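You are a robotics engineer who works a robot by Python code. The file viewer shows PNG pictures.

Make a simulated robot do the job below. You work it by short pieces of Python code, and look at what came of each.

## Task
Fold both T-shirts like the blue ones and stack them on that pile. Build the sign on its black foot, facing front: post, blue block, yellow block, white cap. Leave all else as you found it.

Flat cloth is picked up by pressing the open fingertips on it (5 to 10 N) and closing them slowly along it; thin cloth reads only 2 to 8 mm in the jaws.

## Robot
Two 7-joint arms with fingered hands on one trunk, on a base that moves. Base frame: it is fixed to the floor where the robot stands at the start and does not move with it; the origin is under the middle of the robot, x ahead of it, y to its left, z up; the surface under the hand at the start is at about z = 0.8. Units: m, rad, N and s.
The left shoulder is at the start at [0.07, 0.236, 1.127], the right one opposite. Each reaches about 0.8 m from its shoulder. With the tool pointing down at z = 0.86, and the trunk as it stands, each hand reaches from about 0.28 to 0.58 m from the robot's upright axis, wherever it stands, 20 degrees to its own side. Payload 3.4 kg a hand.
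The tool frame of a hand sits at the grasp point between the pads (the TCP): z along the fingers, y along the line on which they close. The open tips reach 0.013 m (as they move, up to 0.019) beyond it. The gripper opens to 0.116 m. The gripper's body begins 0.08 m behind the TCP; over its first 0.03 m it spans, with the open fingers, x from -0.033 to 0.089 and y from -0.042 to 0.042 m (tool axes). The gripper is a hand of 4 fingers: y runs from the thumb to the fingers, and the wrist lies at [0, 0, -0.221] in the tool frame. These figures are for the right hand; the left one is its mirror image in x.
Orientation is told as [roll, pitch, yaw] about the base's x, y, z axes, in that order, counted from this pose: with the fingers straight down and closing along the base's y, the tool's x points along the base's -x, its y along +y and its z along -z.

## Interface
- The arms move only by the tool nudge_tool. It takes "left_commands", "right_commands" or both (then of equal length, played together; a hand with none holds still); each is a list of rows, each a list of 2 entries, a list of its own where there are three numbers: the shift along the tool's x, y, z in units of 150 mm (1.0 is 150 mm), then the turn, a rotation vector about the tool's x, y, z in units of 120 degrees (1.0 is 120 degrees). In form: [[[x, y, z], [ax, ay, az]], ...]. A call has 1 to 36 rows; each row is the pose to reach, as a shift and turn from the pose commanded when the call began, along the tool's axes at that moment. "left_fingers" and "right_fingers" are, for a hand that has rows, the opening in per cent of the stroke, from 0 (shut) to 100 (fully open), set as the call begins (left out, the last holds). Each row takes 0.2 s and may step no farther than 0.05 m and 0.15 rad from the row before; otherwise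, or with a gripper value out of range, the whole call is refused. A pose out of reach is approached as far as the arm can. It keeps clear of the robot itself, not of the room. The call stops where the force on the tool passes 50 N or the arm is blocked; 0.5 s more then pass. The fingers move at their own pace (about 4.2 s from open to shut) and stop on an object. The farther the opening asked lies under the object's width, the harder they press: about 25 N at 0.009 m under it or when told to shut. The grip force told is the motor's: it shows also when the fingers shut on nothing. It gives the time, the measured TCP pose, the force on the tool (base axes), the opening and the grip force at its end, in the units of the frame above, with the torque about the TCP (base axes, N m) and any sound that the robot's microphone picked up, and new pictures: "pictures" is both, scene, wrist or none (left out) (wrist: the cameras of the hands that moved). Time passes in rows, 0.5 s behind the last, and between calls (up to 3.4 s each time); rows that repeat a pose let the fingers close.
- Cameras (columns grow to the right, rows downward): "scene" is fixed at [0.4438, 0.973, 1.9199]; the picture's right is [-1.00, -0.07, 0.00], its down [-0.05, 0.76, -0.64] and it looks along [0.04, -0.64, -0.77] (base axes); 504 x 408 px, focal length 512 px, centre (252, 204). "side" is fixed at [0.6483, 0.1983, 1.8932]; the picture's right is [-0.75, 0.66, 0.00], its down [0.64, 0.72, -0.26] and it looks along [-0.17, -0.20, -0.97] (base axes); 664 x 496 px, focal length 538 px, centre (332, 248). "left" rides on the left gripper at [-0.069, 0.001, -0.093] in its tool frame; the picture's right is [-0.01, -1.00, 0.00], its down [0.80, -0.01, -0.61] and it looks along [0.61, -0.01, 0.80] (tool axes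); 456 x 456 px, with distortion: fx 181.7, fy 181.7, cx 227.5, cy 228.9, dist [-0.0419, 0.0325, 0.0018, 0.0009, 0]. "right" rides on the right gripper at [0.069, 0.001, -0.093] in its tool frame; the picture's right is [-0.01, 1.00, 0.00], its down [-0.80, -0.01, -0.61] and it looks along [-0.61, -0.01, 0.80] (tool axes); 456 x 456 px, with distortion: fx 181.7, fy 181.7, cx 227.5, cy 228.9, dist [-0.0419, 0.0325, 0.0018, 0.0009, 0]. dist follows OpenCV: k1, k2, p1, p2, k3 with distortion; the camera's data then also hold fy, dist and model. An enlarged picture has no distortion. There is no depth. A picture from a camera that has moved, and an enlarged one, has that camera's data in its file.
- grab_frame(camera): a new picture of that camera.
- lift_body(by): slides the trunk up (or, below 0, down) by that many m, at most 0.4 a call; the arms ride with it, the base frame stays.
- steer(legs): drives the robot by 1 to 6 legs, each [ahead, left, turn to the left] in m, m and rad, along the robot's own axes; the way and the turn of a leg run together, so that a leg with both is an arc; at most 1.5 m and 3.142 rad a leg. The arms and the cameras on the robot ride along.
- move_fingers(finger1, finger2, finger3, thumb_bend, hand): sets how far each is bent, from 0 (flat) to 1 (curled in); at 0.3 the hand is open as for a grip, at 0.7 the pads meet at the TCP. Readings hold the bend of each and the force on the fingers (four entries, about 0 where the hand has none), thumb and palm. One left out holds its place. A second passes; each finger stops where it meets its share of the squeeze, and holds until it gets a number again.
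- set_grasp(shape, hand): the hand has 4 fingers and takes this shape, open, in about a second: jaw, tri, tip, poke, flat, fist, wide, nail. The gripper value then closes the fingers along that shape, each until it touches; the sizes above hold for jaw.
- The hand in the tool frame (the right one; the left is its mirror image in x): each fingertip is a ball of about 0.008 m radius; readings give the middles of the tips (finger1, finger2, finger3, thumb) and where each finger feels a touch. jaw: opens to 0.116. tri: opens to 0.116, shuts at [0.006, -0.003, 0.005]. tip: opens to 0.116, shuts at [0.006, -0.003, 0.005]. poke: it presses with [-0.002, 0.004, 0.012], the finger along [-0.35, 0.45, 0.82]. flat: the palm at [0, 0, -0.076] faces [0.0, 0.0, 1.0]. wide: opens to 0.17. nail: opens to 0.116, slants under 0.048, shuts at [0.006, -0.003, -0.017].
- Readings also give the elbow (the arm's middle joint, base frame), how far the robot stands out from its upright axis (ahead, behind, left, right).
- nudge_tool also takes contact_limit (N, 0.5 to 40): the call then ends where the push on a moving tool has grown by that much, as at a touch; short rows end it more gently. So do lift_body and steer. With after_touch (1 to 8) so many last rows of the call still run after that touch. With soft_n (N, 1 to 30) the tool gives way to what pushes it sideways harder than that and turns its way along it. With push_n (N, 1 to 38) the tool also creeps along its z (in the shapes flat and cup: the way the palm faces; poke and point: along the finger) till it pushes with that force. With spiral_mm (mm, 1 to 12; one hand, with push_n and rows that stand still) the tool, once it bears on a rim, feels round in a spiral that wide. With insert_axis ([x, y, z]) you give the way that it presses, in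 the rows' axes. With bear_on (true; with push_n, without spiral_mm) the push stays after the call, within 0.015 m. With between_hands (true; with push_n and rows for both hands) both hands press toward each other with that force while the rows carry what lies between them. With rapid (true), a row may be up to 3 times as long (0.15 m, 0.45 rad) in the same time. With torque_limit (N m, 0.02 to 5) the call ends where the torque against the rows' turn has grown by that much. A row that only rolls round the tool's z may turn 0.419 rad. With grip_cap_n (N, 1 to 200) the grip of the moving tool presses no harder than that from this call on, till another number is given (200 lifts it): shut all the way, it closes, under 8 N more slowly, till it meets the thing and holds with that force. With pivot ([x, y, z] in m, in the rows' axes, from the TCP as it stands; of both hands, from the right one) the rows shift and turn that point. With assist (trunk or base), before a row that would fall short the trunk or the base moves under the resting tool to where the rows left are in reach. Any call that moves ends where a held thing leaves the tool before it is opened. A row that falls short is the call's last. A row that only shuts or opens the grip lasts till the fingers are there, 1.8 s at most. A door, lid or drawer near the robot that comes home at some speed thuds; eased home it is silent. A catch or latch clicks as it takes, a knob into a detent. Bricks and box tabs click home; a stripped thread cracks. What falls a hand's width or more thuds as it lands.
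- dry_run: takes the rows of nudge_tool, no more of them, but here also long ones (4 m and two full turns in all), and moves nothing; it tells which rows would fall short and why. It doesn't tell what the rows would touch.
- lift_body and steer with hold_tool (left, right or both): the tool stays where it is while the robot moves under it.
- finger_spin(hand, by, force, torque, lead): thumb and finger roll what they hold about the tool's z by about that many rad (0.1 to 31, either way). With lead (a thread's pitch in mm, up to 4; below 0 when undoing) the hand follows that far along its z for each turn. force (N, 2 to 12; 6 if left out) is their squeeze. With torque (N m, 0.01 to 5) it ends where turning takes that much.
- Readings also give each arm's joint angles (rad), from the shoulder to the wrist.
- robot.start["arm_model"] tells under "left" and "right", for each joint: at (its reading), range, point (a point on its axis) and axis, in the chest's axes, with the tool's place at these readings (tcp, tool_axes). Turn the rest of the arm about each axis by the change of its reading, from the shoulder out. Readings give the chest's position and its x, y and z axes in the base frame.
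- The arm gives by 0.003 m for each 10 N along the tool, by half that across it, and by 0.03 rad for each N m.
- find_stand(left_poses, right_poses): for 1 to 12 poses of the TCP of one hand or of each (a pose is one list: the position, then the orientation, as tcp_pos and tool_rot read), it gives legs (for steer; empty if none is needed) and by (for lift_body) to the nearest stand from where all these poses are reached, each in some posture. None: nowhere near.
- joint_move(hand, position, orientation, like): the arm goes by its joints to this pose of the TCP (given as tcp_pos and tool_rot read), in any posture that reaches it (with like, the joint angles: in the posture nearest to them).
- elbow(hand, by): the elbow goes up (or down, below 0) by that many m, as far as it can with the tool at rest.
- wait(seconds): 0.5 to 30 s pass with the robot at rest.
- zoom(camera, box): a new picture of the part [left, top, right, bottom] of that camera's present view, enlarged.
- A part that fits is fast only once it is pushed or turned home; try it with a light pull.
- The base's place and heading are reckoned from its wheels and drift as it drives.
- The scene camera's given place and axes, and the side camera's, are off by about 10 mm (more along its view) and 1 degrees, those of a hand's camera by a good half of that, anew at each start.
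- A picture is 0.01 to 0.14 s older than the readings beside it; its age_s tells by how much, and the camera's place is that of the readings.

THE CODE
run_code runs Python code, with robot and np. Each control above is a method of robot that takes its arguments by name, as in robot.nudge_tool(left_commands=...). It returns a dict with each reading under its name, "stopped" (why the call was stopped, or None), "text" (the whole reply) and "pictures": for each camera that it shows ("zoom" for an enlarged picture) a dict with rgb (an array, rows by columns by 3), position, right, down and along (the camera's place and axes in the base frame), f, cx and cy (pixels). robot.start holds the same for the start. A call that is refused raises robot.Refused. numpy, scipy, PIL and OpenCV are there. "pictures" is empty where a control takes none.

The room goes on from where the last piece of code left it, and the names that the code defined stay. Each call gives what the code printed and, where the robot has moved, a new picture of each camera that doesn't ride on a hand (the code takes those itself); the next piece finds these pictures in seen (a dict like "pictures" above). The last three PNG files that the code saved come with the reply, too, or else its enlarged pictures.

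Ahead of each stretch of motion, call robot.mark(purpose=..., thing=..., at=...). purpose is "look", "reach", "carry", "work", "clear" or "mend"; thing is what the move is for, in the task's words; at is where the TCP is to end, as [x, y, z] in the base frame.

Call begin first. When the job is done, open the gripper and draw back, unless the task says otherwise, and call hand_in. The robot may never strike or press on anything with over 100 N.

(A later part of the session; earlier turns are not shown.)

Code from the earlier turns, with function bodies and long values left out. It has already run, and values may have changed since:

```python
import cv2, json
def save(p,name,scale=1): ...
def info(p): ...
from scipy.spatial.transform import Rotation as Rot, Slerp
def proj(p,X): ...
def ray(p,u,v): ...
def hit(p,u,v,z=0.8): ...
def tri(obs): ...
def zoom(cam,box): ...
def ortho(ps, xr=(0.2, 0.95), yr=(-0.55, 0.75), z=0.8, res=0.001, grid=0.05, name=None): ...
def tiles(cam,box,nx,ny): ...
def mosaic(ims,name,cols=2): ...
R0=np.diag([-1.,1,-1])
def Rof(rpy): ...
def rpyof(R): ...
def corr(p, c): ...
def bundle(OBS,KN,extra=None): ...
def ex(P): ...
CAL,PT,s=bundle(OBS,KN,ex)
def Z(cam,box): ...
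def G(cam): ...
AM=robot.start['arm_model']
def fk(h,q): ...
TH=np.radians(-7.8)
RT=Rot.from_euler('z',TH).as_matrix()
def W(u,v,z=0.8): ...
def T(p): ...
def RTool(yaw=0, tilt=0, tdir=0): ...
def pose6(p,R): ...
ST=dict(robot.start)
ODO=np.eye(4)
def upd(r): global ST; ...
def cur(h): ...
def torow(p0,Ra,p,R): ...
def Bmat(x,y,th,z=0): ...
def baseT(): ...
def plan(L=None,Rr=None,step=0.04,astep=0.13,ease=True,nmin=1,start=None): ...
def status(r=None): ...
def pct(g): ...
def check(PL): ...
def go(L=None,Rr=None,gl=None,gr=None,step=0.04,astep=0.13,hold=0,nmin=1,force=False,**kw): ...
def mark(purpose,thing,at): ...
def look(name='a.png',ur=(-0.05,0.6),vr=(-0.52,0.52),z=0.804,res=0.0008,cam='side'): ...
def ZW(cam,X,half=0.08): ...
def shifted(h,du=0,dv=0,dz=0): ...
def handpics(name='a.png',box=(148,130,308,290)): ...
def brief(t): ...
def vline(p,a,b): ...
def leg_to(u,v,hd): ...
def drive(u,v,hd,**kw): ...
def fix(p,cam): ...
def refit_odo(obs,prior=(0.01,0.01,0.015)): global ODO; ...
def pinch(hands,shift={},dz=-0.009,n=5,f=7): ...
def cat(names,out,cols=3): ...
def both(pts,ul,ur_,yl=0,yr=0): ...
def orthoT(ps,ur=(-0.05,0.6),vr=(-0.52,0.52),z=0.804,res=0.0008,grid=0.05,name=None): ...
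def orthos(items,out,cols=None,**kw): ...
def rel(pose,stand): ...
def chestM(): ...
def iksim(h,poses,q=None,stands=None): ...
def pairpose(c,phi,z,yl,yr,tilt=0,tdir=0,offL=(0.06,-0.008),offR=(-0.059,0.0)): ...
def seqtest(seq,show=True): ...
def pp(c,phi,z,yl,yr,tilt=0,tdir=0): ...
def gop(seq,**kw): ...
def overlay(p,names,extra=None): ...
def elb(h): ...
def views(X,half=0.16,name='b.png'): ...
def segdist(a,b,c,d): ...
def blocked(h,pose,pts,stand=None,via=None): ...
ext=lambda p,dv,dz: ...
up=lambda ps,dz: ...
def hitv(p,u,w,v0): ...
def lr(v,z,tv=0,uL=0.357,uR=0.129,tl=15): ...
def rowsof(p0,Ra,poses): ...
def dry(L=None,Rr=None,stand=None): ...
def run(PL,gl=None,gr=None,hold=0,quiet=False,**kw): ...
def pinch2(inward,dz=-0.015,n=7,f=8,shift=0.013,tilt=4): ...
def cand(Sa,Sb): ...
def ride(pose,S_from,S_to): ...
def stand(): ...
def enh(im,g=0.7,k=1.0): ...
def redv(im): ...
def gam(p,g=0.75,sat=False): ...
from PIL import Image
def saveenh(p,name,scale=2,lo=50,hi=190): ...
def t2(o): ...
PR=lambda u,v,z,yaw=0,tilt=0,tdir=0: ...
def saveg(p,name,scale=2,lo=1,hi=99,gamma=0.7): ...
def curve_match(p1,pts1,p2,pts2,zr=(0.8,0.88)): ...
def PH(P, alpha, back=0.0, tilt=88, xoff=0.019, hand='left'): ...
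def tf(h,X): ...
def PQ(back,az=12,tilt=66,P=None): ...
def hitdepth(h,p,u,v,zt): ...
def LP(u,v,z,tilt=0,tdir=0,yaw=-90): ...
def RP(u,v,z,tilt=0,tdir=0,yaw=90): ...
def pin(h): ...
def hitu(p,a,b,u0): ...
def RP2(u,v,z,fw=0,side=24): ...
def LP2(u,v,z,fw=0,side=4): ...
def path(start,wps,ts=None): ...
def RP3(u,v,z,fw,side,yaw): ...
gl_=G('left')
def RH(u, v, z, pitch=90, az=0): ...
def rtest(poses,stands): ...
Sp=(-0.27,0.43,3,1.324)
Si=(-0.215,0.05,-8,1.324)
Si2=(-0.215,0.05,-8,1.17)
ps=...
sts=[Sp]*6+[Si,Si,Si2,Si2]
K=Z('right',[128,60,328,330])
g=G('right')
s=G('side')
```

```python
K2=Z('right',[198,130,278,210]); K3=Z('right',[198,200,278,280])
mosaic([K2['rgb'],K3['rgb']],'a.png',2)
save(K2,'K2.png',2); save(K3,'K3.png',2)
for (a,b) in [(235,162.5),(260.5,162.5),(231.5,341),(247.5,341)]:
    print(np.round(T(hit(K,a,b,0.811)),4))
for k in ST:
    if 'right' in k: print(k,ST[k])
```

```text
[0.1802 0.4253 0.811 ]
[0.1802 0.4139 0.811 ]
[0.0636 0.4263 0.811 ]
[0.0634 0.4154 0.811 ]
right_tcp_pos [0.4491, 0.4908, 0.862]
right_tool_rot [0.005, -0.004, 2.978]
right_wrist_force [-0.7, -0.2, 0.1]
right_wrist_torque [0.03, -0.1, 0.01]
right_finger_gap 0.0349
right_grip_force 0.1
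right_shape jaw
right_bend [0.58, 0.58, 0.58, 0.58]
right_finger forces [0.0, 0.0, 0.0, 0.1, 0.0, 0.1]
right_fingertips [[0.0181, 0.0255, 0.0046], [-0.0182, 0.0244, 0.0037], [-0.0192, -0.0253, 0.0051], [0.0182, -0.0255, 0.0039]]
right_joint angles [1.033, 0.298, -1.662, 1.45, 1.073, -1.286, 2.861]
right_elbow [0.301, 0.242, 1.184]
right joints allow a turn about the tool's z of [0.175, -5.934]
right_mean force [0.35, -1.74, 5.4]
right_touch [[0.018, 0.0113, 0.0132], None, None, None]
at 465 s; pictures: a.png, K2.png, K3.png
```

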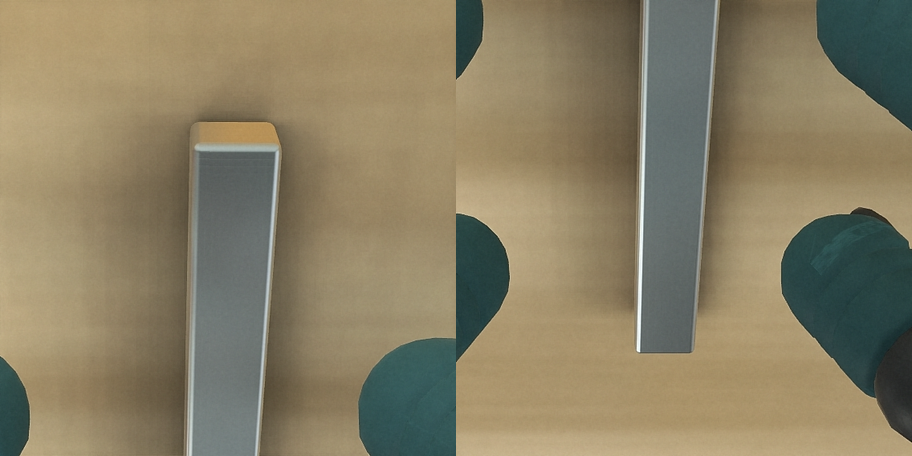

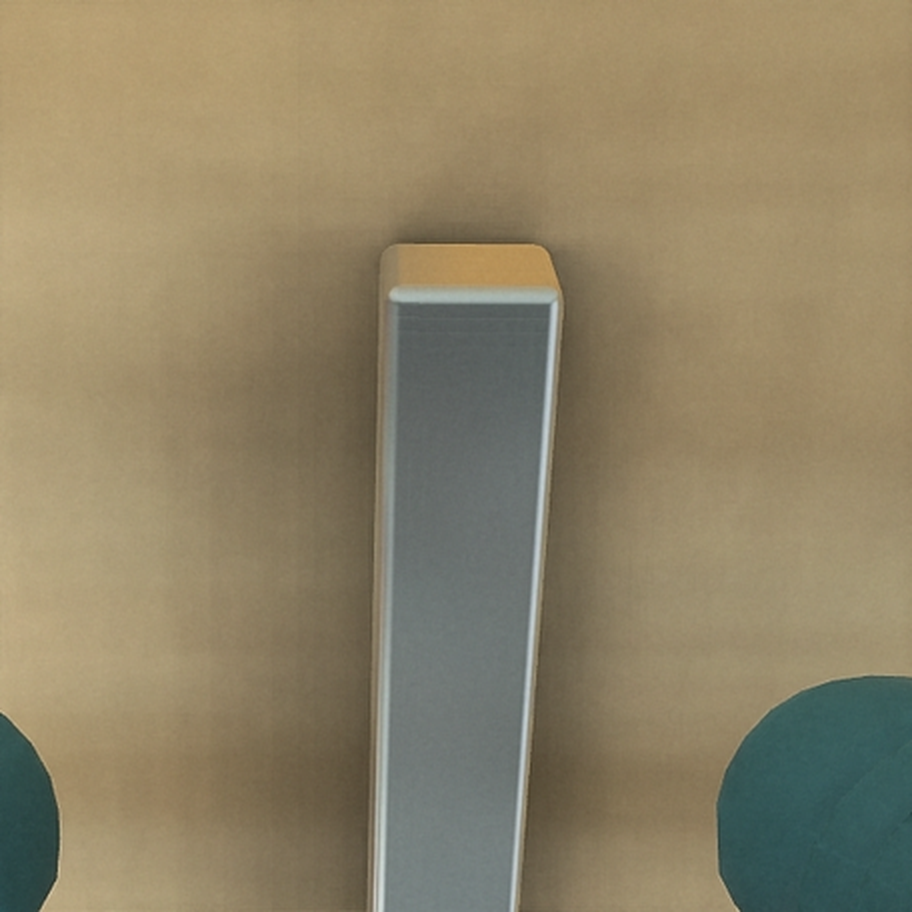

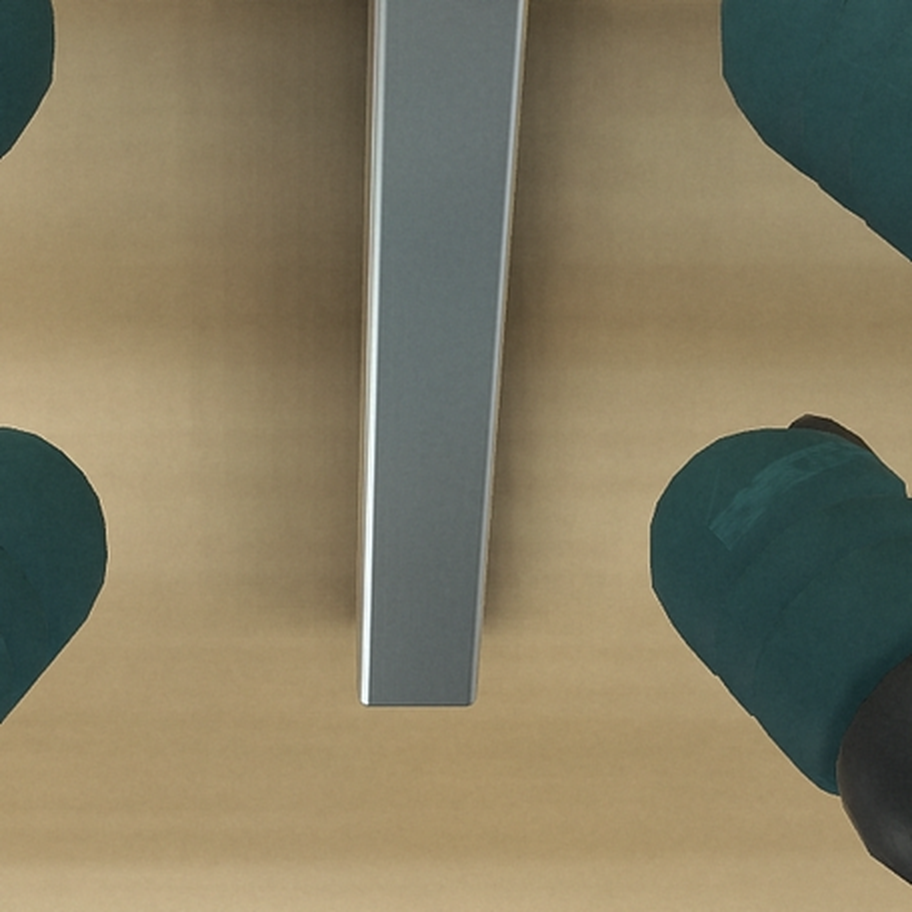

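```python
tgt=PR(0.1455,0.4200,0.818,-180.6)
mark('reach','post',W(0.1455,0.42,0.813))
r=go(None,[PR(0.146,0.4205,0.835,-180.6),tgt],gr=0.028,step=0.02)
r=go(None,[PR(0.1455,0.4200,0.8115,-180.6)],step=0.0012,contact_limit=3)
print(ST['right_fingertips'],ST['right_finger forces'],ST.get('right_touch'))
K=Z('right',[148,130,308,290]); save(K,'K.png',2)
```

```text
left T [0.0722 0.8051 1.0303] z-ax [ 0. -0. -1.] y-ax [-0.04  1.   -0.  ] F [-1.  -0.1  0. ] gap 0.0449 grip 0.0 q [1.82, 1.57, -2.06, 2.19, -1.72, 1.36, -0.94]
right T [0.1454 0.4201 0.8186] z-ax [ 0.01  0.   -1.  ] y-ax [-0.01 -1.   -0.  ] F [-0.2 -0.3  0.4] gap 0.0269 grip 0.0 q [0.98, 0.27, -1.71, 1.34, 1.03, -1.18, 2.85]
   right joints allow a turn about the tool's z of : [0.175, -5.934]
t 466.1 base (array([-0.2666,  0.4322]), np.float64(2.37), 1.3242)
STOPPED: stopped in row 8 (right hand): the force on the tool changed by as much as was asked; the commanded pose now lies on the row's line, as far along as the tool got
left T [0.0723 0.8051 1.0302] z-ax [ 0. -0. -1.] y-ax [-0.04  1.   -0.  ] F [-1.1 -0.1  0.3] gap 0.0449 grip 0.1 q [1.82, 1.57, -2.06, 2.19, -1.72, 1.36, -0.94]
right T [0.1458 0.4203 0.8138] z-ax [-0.  0. -1.] y-ax [-0.01 -1.    0.  ] F [-0.6 -0.4  2.2] gap 0.0277 grip 0.0 q [0.96, 0.26, -1.7, 1.31, 1.04, -1.17, 2.83]
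   right joints allow a turn about the tool's z of : [0.175, -5.934]
t 468.2 base (array([-0.2666,  0.4322]), np.float64(2.37), 1.3242)
[[0.0188, 0.0216, 0.0053], [-0.0199, 0.0215, 0.0042], [-0.0188, -0.0228, 0.0045], [0.0174, -0.0225, 0.0051]] [0.6, 0.1, 0.5, 0.0, 0.9, 0.0] [[0.0189, 0.0235, 0.0138], None, [-0.0185, -0.0238, 0.0145], [0.0213, -0.0245, 0.0139]]
at 468 s; pictures: scene, side, K.png
```

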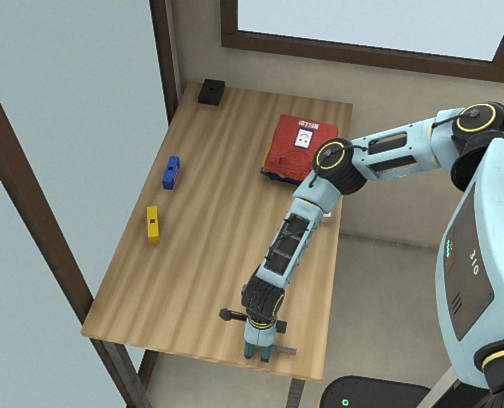

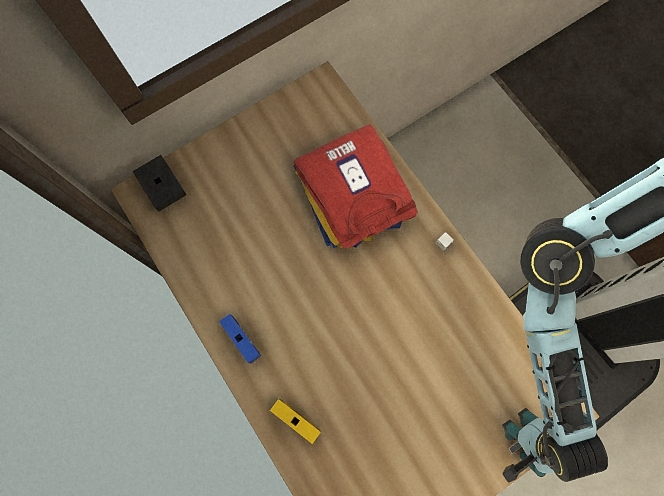

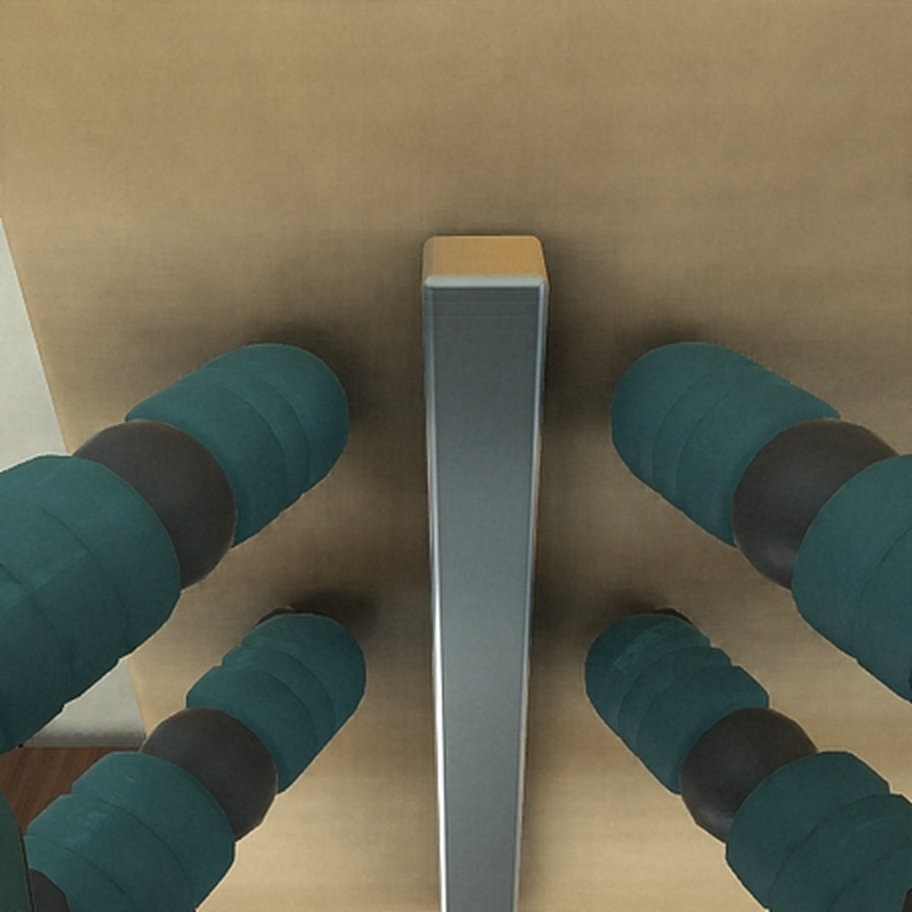

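```python
z0=[[0,0,0],[0,0,0]]
r=upd(robot.nudge_tool(right_commands=[z0]*4,right_fingers=0,push_n=2,grip_cap_n=200)); status(r)
print(ST['right_fingertips'],ST['right_finger forces'],ST.get('right_touch'))
K=Z('right',[148,130,308,290]); save(K,'K.png',2)
```

```text
left T [0.0721 0.8051 1.0304] z-ax [ 0.01 -0.   -1.  ] y-ax [-0.04  1.   -0.  ] F [-1.  -0.3  0.3] gap 0.0449 grip 0.1 q [1.82, 1.57, -2.06, 2.19, -1.72, 1.36, -0.94]
right T [0.1461 0.4198 0.8134] z-ax [-0.  0. -1.] y-ax [-0.01 -1.    0.  ] F [-0.1 -0.2  2.5] gap 0.0095 grip 24.8 q [0.96, 0.26, -1.7, 1.31, 1.04, -1.17, 2.83]
   right joints allow a turn about the tool's z of : [0.175, -5.934]
t 470.3 base (array([-0.2666,  0.4322]), np.float64(2.37), 1.3243)
[[0.0192, 0.0109, 0.004], [-0.0189, 0.0103, 0.0037], [-0.0182, -0.0108, 0.0042], [0.0181, -0.009, 0.0024]] [26.8, 22.4, 22.1, 0.1, 24.8, 0.0] [[0.0189, 0.0073, 0.0057], [-0.0196, 0.0054, 0.0042], [-0.0185, -0.0062, 0.0045], [0.0181, -0.0056, 0.0032]]
at 470 s; pictures: scene, side, K.png
```

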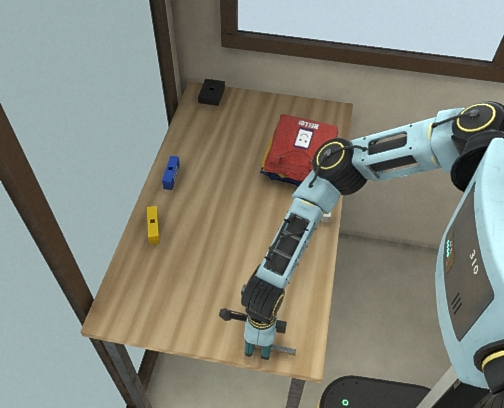

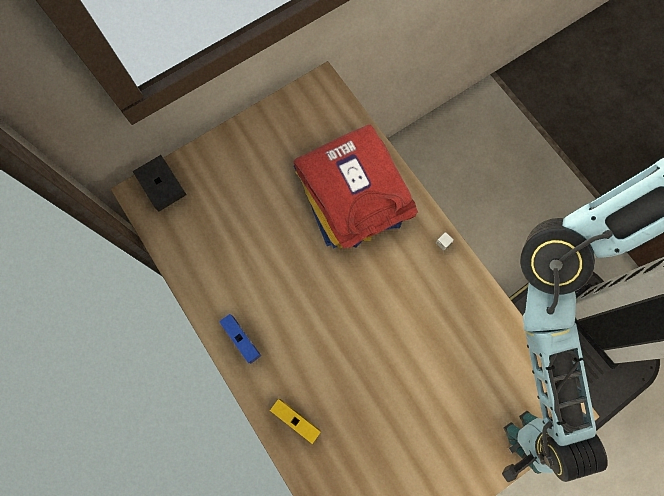

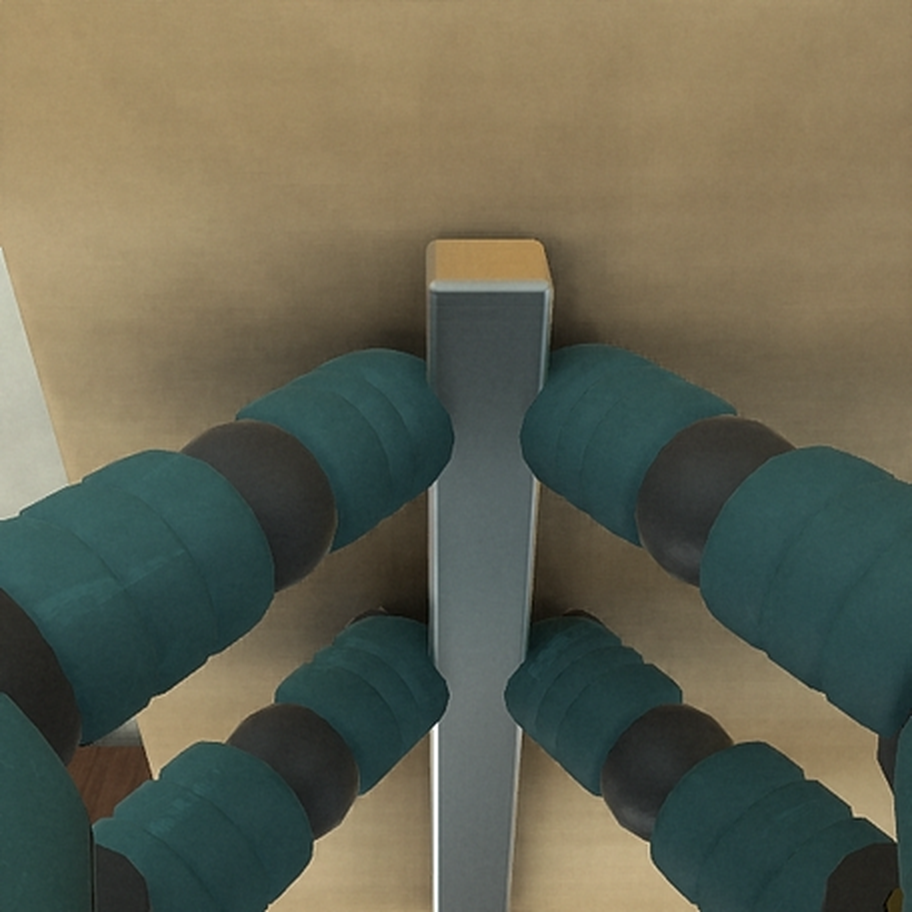

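```python
SI=(-0.215,0.07,-8,1.17)
qref=[1.07,0.81,-1.65,1.0,1.6,0.56,1.45]
for sd in [(-0.215,0.07,-8,1.17),(-0.215,0.07,-8,1.2),(-0.19,0.07,-8,1.2),(-0.17,0.05,-8,1.2),(-0.17,0.0,0,1.2),(-0.17,0.03,0,1.25)]:
    print(sd)
    ps=[RH(0.46,-0.418,z) for z in (0.95,0.91,0.88)]
    o=iksim('right',ps,q=qref,stands=[sd]*3)
    for x in o: print('  ',np.round(x[0],2),'elb',np.round(x[1],3),'err %.4f'%x[2],'marg %.2f'%x[3])
```

```text
(-0.215, 0.07, -8, 1.17)
   [ 1.16  0.88 -1.66  1.    1.55  0.48  1.59] elb [-0.031 -0.39   1.09 ] err 0.0001 marg 0.91
   [ 1.11  0.77 -1.71  0.82  1.48  0.57  1.71] elb [-0.016 -0.369  1.07 ] err 0.0000 marg 0.78
   [ 1.06  0.66 -1.75  0.63  1.42  0.64  1.83] elb [-0.002 -0.346  1.051] err 0.0003 marg 0.59
(-0.215, 0.07, -8, 1.2)
   [ 1.12  0.8  -1.7   0.87  1.49  0.55  1.68] elb [-0.02  -0.375  1.106] err 0.0000 marg 0.84
   [ 1.06  0.66 -1.75  0.62  1.42  0.64  1.83] elb [-0.002 -0.345  1.081] err 0.0001 marg 0.59
   [ 0.98  0.43 -1.84  0.2   1.33  0.73  2.09] elb [ 0.017 -0.29   1.049] err 0.0027 marg 0.16
(-0.19, 0.07, -8, 1.2)
   [ 1.09  0.92 -1.66  1.05  1.57  0.56  1.55] elb [-0.02  -0.395  1.11 ] err 0.0000 marg 0.90
   [ 1.03  0.8  -1.7   0.86  1.5   0.64  1.67] elb [-0.004 -0.374  1.089] err 0.0000 marg 0.82
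   [ 0.99  0.68 -1.74  0.65  1.45  0.71  1.79] elb [ 0.01  -0.349  1.069] err 0.0003 marg 0.62
(-0.17, 0.05, -8, 1.2)
   [ 1.04  1.   -1.61  1.23  1.7   0.57  1.36] elb [-0.02  -0.427  1.112] err 0.0000 marg 0.95
   [ 0.99  0.9  -1.65  1.07  1.62  0.64  1.47] elb [-0.005 -0.411  1.093] err 0.0000 marg 0.92
   [ 0.95  0.81 -1.68  0.92  1.56  0.7   1.56] elb [ 0.006 -0.393  1.076] err 0.0001 marg 0.88
(-0.17, 0.0, 0, 1.2)
   [ 0.94  1.2  -1.57  1.5   1.95  0.69  1.09] elb [-0.002 -0.482  1.126] err 0.0001 marg 0.91
   [ 0.88  1.11 -1.6   1.36  1.87  0.75  1.19] elb [ 0.011 -0.469  1.106] err 0.0000 marg 0.97
   [ 0.85  1.03 -1.62  1.24  1.81  0.79  1.27] elb [ 0.02  -0.457  1.09 ] err 0.0000 marg 0.95
(-0.17, 0.03, 0, 1.25)
   [ 0.89  1.1  -1.63  1.24  1.76  0.75  1.35] elb [ 0.013 -0.437  1.154] err 0.0000 marg 0.94
   [ 0.84  0.97 -1.66  1.06  1.7   0.81  1.46] elb [ 0.027 -0.417  1.129] err 0.0000 marg 0.91
   [ 0.8   0.86 -1.68  0.87  1.65  0.86  1.56] elb [ 0.038 -0.396  1.108] err 0.0001 marg 0.84
at 470 s; pictures: none, as the robot has not moved
```

```python
def fkT(h,q,sd=None):
    pp,RR,pts,axs=fk(h,q)
    if sd is None: C=chestM()
    else:
        pw=W(sd[0],sd[1],0); C=Bmat(pw[0],pw[1],TH+np.radians(sd[2]),sd[3])
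    f=lambda x:(C@np.r_[x,1])[:3]
    return f(pp),C[:3,:3]@RR,np.array([f(x) for x in pts])
def topose(ps):
    Oi=np.linalg.inv(ODO); p=Oi[:3,:3]@ps[0]+Oi[:3,3]; R=Oi[:3,:3]@ps[1]
    return [float(x) for x in p],[float(x) for x in Rot.from_matrix(R@R0.T).as_euler('xyz')]
P1=PR(0.16,0.39,0.95,-180.6)
q1=iksim('right',[PR(0.146,0.42,0.85,-180.6),P1])[-1][0]; print(np.round(q1,2))
SI=(-0.195,0.07,-8,1.324)
P2=rel(RH(0.42,-0.37,1.08),SI); print(np.round(T(P2[0]),3),np.round(RT.T@P2[1],2))
q2=iksim('right',[P2],q=qref)[0]; print(np.round(q2[0],2),q2[1:])
for s in np.linspace(0,1,9):
    p,R,pts=fkT('right',q1+(q2[0]-q1)*s); print(np.round(T(p),3),'post end',np.round(T(p+R@[-0.082,0,0.008]),3),'elb',np.round(T(pts[3]),2),'z',np.round(RT.T@R[:,2],2),'x',np.round(RT.T@R[:,0],2))
print(topose(cur('right')),ST['right_tcp_pos'],ST['right_tool_rot'])
print(topose(P2))
```

```text
[ 1.17  0.48 -1.58  1.69  1.2  -1.43  2.87]
[0.418 0.11  1.08 ] [[ 0.    0.18  0.98]
 [ 0.   -0.98  0.18]
 [ 1.    0.   -0.  ]]
[ 1.    1.05 -1.57  1.4   1.85  0.59  1.15] (array([-0.04598228, -0.01681537,  1.23831094]), np.float64(4.191035397483691e-05), np.float64(0.9997032783296551))
[0.16 0.39 0.95] post end [0.078 0.391 0.942] elb [0.05 0.11 1.23] z [ 0.  0. -1.] x [ 1.   -0.01  0.  ]
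[0.178 0.405 0.94 ] post end [0.096 0.4   0.93 ] elb [0.04 0.09 1.22] z [ 0.    0.22 -0.98] x [1.   0.08 0.02]
[0.207 0.413 0.94 ] post end [0.127 0.406 0.922] elb [0.03 0.07 1.22] z [ 0.07  0.42 -0.91] x [0.98 0.12 0.13]
[0.245 0.407 0.949] post end [0.169 0.404 0.918] elb [0.02 0.06 1.22] z [ 0.2   0.56 -0.8 ] x [0.95 0.1  0.3 ]
[0.29  0.385 0.965] post end [0.222 0.388 0.919] elb [0.01 0.04 1.22] z [ 0.37  0.64 -0.67] x [0.87 0.03 0.5 ]
[0.337 0.343 0.987] post end [0.283 0.353 0.926] elb [-0.    0.02  1.23] z [ 0.56  0.64 -0.52] x [ 0.72 -0.06  0.7 ]
[0.378 0.281 1.014] post end [0.343 0.296 0.941] elb [-0.02  0.01  1.23] z [ 0.75  0.56 -0.35] x [ 0.5  -0.13  0.86]
[0.407 0.202 1.045] post end [0.394 0.214 0.965] elb [-0.03 -0.    1.23] z [ 0.9   0.4  -0.18] x [ 0.24 -0.11  0.96]
[0.418 0.11  1.08 ] post end [0.425 0.111 0.998] elb [-0.05 -0.02  1.24] z [ 0.98  0.18 -0.  ] x [0. 0. 1.]
([0.4465999999999999, 0.4845, 0.8134], [0.0, -0.0040000000000000036, 2.962]) [0.4466, 0.4845, 0.8134] [0.0, -0.004, 2.962]
solution.py:74: UserWarning: Gimbal lock detected. Setting third angle to zero since it is not possible to uniquely determine all angles.
([0.6630695779629984, 0.13404194220076932, 1.0803], [3.1269663134302466, 1.5707963267948966, 0.0])
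at 470 s; pictures: none, as the robot has not moved
```

```python
mark('carry','post',W(0.462,-0.418,0.885))
p0,R_=cur('right')
zs=[0.004,0.011,0.022,0.04,0.065,0.095,0.12,0.137]
PL={'right':[(p0+RT@np.array([0.014*(z/0.137)**2,-0.03*(z/0.137)**2,z]),R_) for z in zs]}
print(check(PL))
r=run(PL)
print(ST['right_fingertips'],ST['right_finger forces'],ST.get('right_touch'))
K=Z('right',[108,130,348,370]); save(K,'K.png',2)
```

```text
every row is in reach
left T [0.0724 0.8051 1.0302] z-ax [ 0. -0. -1.] y-ax [-0.04  1.   -0.  ] F [-1.  -0.3  0.2] gap 0.0449 grip 0.2 q [1.82, 1.57, -2.06, 2.19, -1.72, 1.36, -0.94]
right T [0.1596 0.3904 0.9496] z-ax [-0.  0. -1.] y-ax [-0.01 -1.    0.  ] F [ 0.  -0.2 -0.5] gap 0.0095 grip 25.3 q [1.17, 0.48, -1.57, 1.7, 1.19, -1.43, 2.88]
   right joints allow a turn about the tool's z of : [0.175, -5.934]
t 472.4 base (array([-0.2666,  0.4322]), np.float64(2.37), 1.3242)
[[0.0192, 0.0109, 0.004], [-0.0189, 0.0103, 0.0037], [-0.0182, -0.0108, 0.0042], [0.0181, -0.009, 0.0024]] [24.0, 22.2, 22.1, 0.1, 24.0, 0.0] [[0.0183, 0.0064, 0.0042], [-0.0193, 0.0064, 0.0034], [-0.0189, -0.0061, 0.004], [0.0178, -0.006, 0.0027]]
at 472 s; pictures: scene, side, K.png
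```

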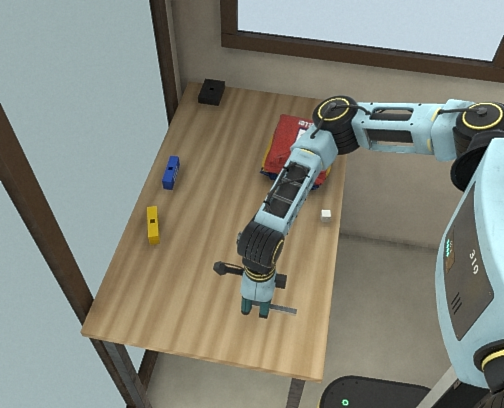

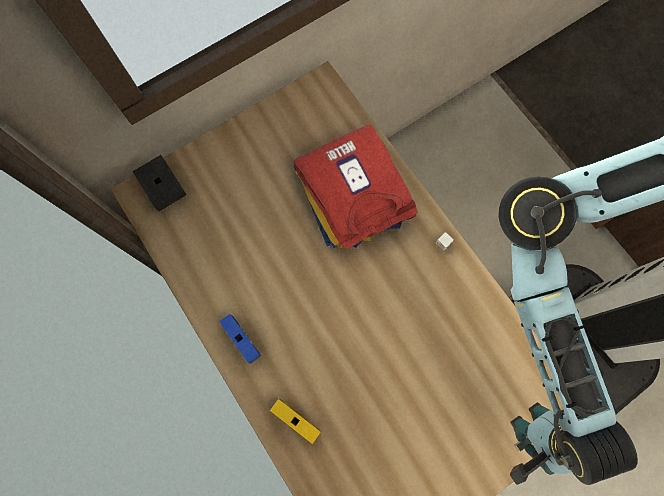

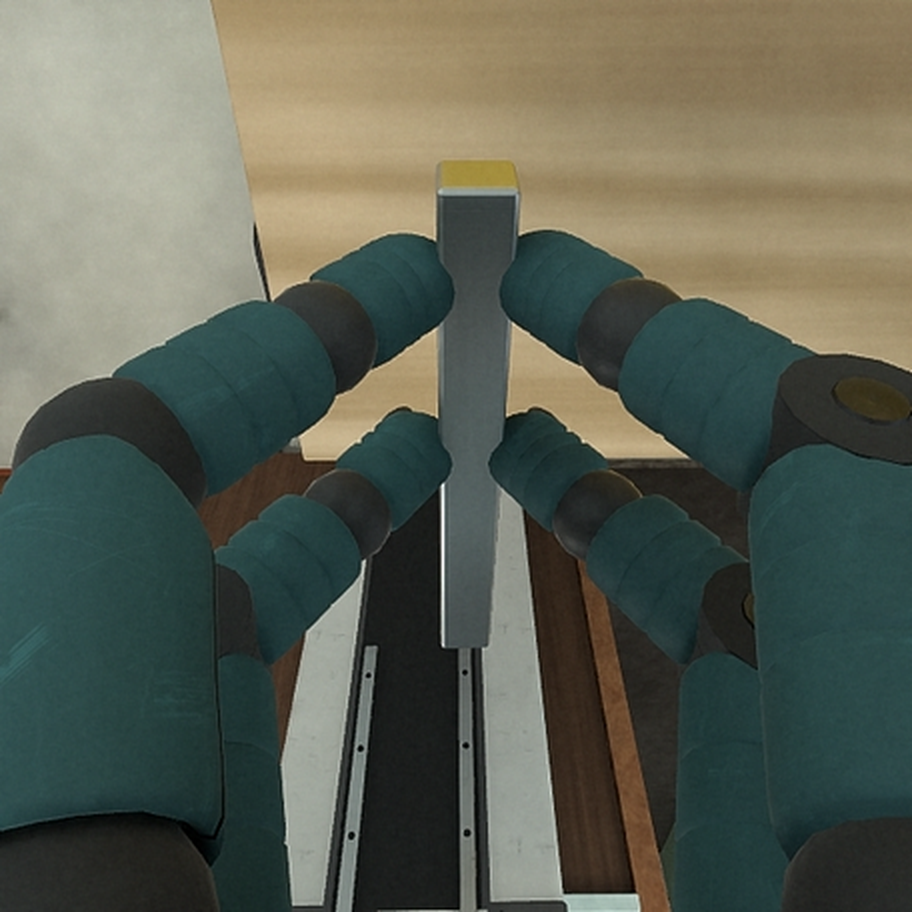

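```python
import warnings; warnings.filterwarnings('ignore')
pos,ori=topose(P2)
print(np.round(Rof(ori)-np.linalg.inv(ODO)[:3,:3]@P2[1],5))
r=upd(robot.joint_move(hand='right',position=pos,orientation=ori,like=[float(x) for x in q2[0]])); status(r)
print(ST['right_tool_rot'],ST['right_finger forces'],elb('right'))
K=Z('right',[108,130,348,370]); save(K,'K.png',2)
```

```text
[[-0.  0.  0.]
 [-0.  0.  0.]
 [ 0. -0.  0.]]
Traceback (most recent call last):
  File "code186", line 4, in <module>
    r=upd(robot.joint_move(hand='right',position=pos,orientation=ori,like=[float(x) for x in q2[0]])); status(r)
          ~~~~~~~~~~~~~~~~^^^^^^^^^^^^^^^^^^^^^^^^^^^^^^^^^^^^^^^^^^^^^^^^^^^^^^^^^^^^^^^^^^^^^^^^^^
Refused: it found no way there; nothing moved
at 472 s; pictures: scene, side
```

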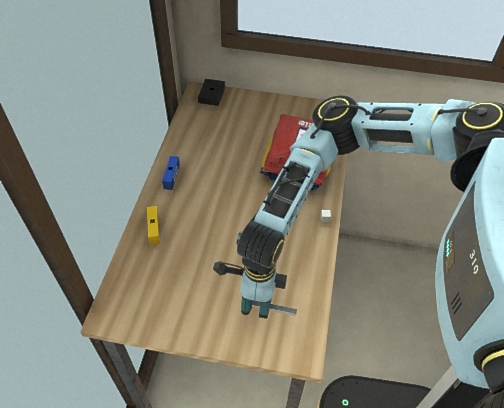

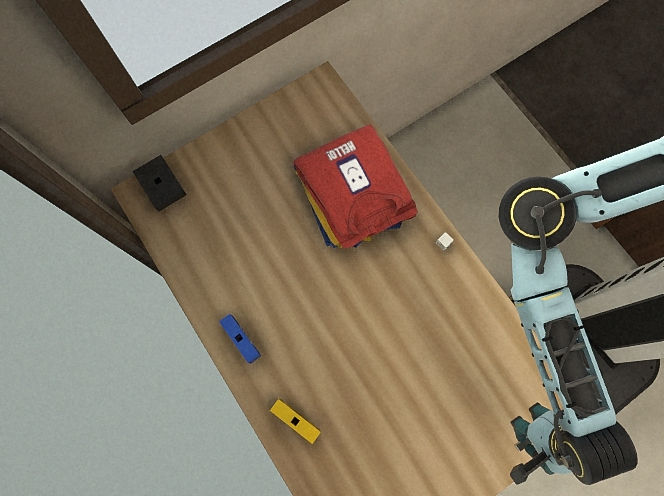

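```python
qa=np.array(ST['right_joint angles'])
def jpath(qa,qb,n,endpose=None):
    ps=[fkT('right',qa+(qb-qa)*s)[:2] for s in np.linspace(0,1,n+1)]
    c=cur('right'); e=endpose or ps[-1]
    d0=c[0]-ps[0][0]; d1=e[0]-ps[-1][0]
    r0=Rot.from_matrix(ps[0][1].T@c[1]).as_rotvec(); r1=Rot.from_matrix(ps[-1][1].T@e[1]).as_rotvec()
    return [(p+d0*(1-s)+d1*s,R@Rot.from_rotvec(r0*(1-s)+r1*s).as_matrix()) for (p,R),s in zip(ps,np.linspace(0,1,n+1))][1:]
JP=jpath(qa,q2[0],20,P2)
print(robot.dry_run(right_commands=rowsof(*cur('right'),JP))['text'])
print(dry(None,[P2]))
o=iksim('right',JP)
for x in o: print('  ',np.round(x[0],2),'elb',np.round(x[1],3),'err %.4f'%x[2],'marg %.2f'%x[3])
```

```text
every row is in reach
right fingertips at the last pose, as now bent (base frame): [[0.668, 0.124, 1.099], [0.668, 0.123, 1.061], [0.668, 0.145, 1.061], [0.667, 0.145, 1.098]]
every row is in reach
   [ 1.14  0.5  -1.55  1.68  1.21 -1.35  2.78] elb [0.045 0.104 1.219] err 0.0000 marg 0.23
   [ 1.11  0.53 -1.53  1.66  1.23 -1.26  2.69] elb [0.04  0.096 1.215] err 0.0000 marg 0.32
   [ 1.09  0.56 -1.5   1.65  1.25 -1.17  2.6 ] elb [0.035 0.089 1.211] err 0.0000 marg 0.41
   [ 1.06  0.59 -1.48  1.63  1.28 -1.08  2.51] elb [0.029 0.082 1.208] err 0.0000 marg 0.50
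   [ 1.03  0.61 -1.45  1.62  1.3  -1.    2.42] elb [0.024 0.075 1.205] err 0.0000 marg 0.58
   [ 1.01  0.64 -1.43  1.61  1.32 -0.91  2.33] elb [0.018 0.068 1.202] err 0.0000 marg 0.67
   [ 0.98  0.67 -1.4   1.59  1.34 -0.82  2.24] elb [0.012 0.062 1.199] err 0.0001 marg 0.76
   [ 0.96  0.7  -1.37  1.58  1.37 -0.73  2.15] elb [0.006 0.055 1.197] err 0.0001 marg 0.85
   [ 0.93  0.72 -1.35  1.56  1.39 -0.64  2.07] elb [-0.     0.049  1.196] err 0.0001 marg 0.93
   [ 0.9   0.75 -1.32  1.55  1.41 -0.55  1.98] elb [-0.006  0.043  1.194] err 0.0002 marg 0.96
   [ 0.88  0.77 -1.3   1.54  1.43 -0.45  1.9 ] elb [-0.012  0.036  1.193] err 0.0003 marg 0.98
   [ 0.85  0.8  -1.27  1.52  1.45 -0.36  1.81] elb [-0.018  0.031  1.193] err 0.0000 marg 0.99
   [ 0.83  0.83 -1.25  1.51  1.47 -0.26  1.74] elb [-0.024  0.025  1.193] err 0.0000 marg 1.01
   [ 0.81  0.85 -1.23  1.49  1.48 -0.17  1.67] elb [-0.03   0.019  1.193] err 0.0001 marg 1.02
   [ 0.79  0.88 -1.21  1.48  1.43 -0.07  1.66] elb [-0.036  0.013  1.194] err 0.0000 marg 1.04
   [ 0.67  0.88 -1.04  1.46  1.3  -0.03  1.66] elb [-0.05   0.012  1.182] err 0.0001 marg 1.05
   [ 0.54  0.85 -0.84  1.45  1.19 -0.01  1.61] elb [-0.065  0.014  1.165] err 0.0001 marg 1.06
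   [ 0.43  0.81 -0.67  1.43  1.11  0.02  1.53] elb [-0.078  0.019  1.151] err 0.0000 marg 1.08
   [ 0.34  0.77 -0.51  1.42  1.04  0.05  1.45] elb [-0.089  0.024  1.139] err 0.0000 marg 1.09
   [ 0.28  0.73 -0.37  1.41  0.99  0.1   1.36] elb [-0.098  0.03   1.129] err 0.0000 marg 1.11
at 472 s; pictures: scene, side
```

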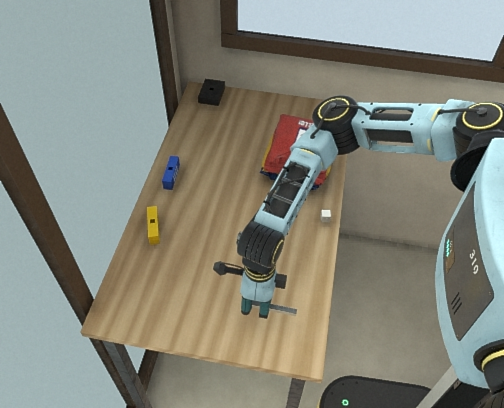

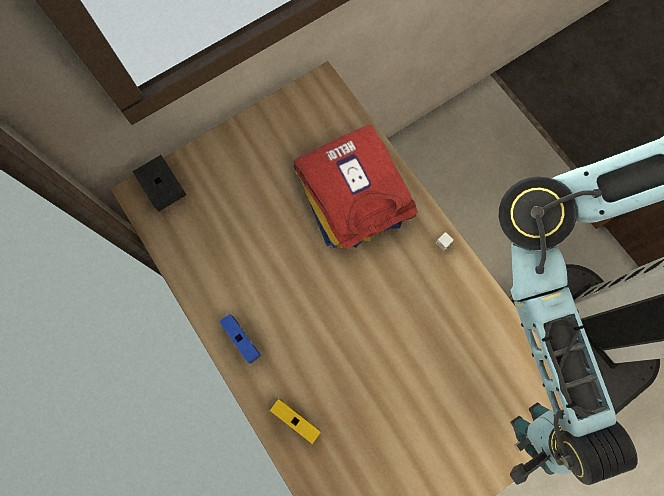

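```python
PL=plan(None,JP[3::4],step=0.04,astep=0.125); print(len(PL['right']),check(PL))
r=run(PL)
print(ST['right_tool_rot'],ST['right_finger forces'],elb('right'))
K=Z('right',[108,130,348,370]); save(K,'K.png',2)
```

```text
19 every row is in reach
left T [0.0723 0.8043 1.0305] z-ax [ 0. -0. -1.] y-ax [-0.04  1.   -0.  ] F [-1.2 -0.3  0.3] gap 0.0449 grip 0.0 q [1.82, 1.57, -2.06, 2.19, -1.72, 1.36, -0.94]
right T [0.4182 0.1103 1.0807] z-ax [ 0.98  0.18 -0.  ] y-ax [ 0.18 -0.98 -0.  ] F [-1.2  2.1 -0.4] gap 0.0092 grip 24.8 q [0.26, 0.7, -0.32, 1.42, 0.66, 0.07, 1.65]
   right joints allow a turn about the tool's z of : [1.92, -6.283]
t 477.5 base (array([-0.2666,  0.4322]), np.float64(2.37), 1.3239)
[-0.764, 1.569, 2.396] [23.6, 22.8, 23.0, 0.0, 23.2, 0.1] [-0.10205976  0.03391142  1.123     ]
at 477 s; pictures: scene, side, K.png
```

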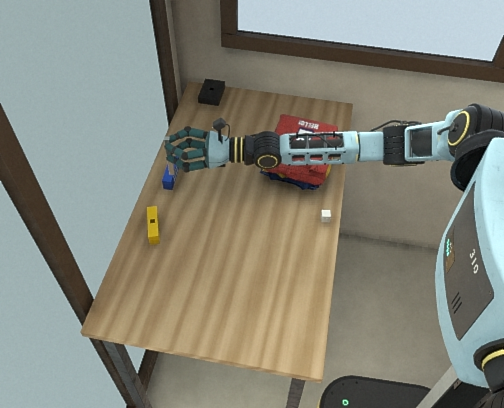

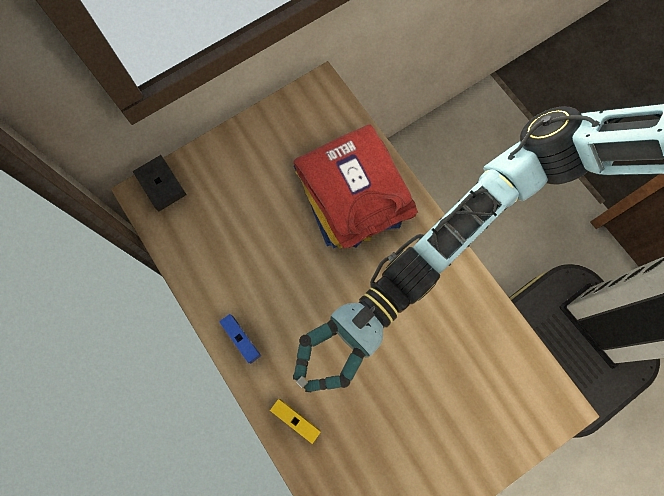

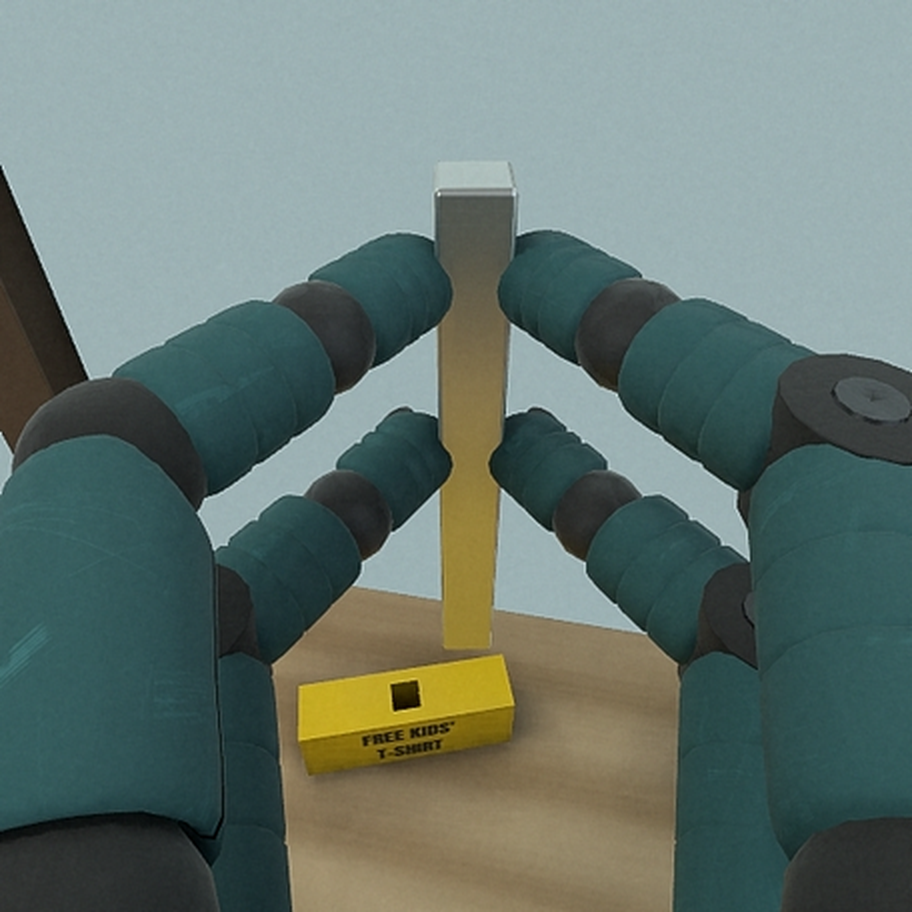

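```python
def toolpt(x,y,z,h='right'):
    p,R=cur(h); return p+R@np.array([x,y,z])
A=ZW('scene',toolpt(-0.02,0,0),0.07); B=ZW('side',toolpt(-0.02,0,0),0.06)
def drawbox(p,corners,col=(255,0,0),sc=2):
    im=np.array(Image.fromarray(p['rgb']).resize((p['rgb'].shape[1]*sc,p['rgb'].shape[0]*sc),Image.LANCZOS))
    for X in corners:
        uv=(proj(p,X)+0.5)*sc-0.5
        cv2.circle(im,(int(round(uv[0])),int(round(uv[1]))),2,col,-1)
    return im
cs=[toolpt(x,y,0.008+z) for x in (-0.0826,0.034) for y in (-0.0055,0.0055) for z in (-0.0055,0.0055)]
Image.fromarray(drawbox(A,cs)).save('a.png'); Image.fromarray(drawbox(B,cs)).save('b.png')
K1=Z('right',[200,160,264,224]); K2=Z('right',[200,268,264,332])
mosaic([drawbox(K1,cs),drawbox(K2,cs)],'c.png',2)
```

```text
at 477 s; pictures: a.png, b.png, c.png
```

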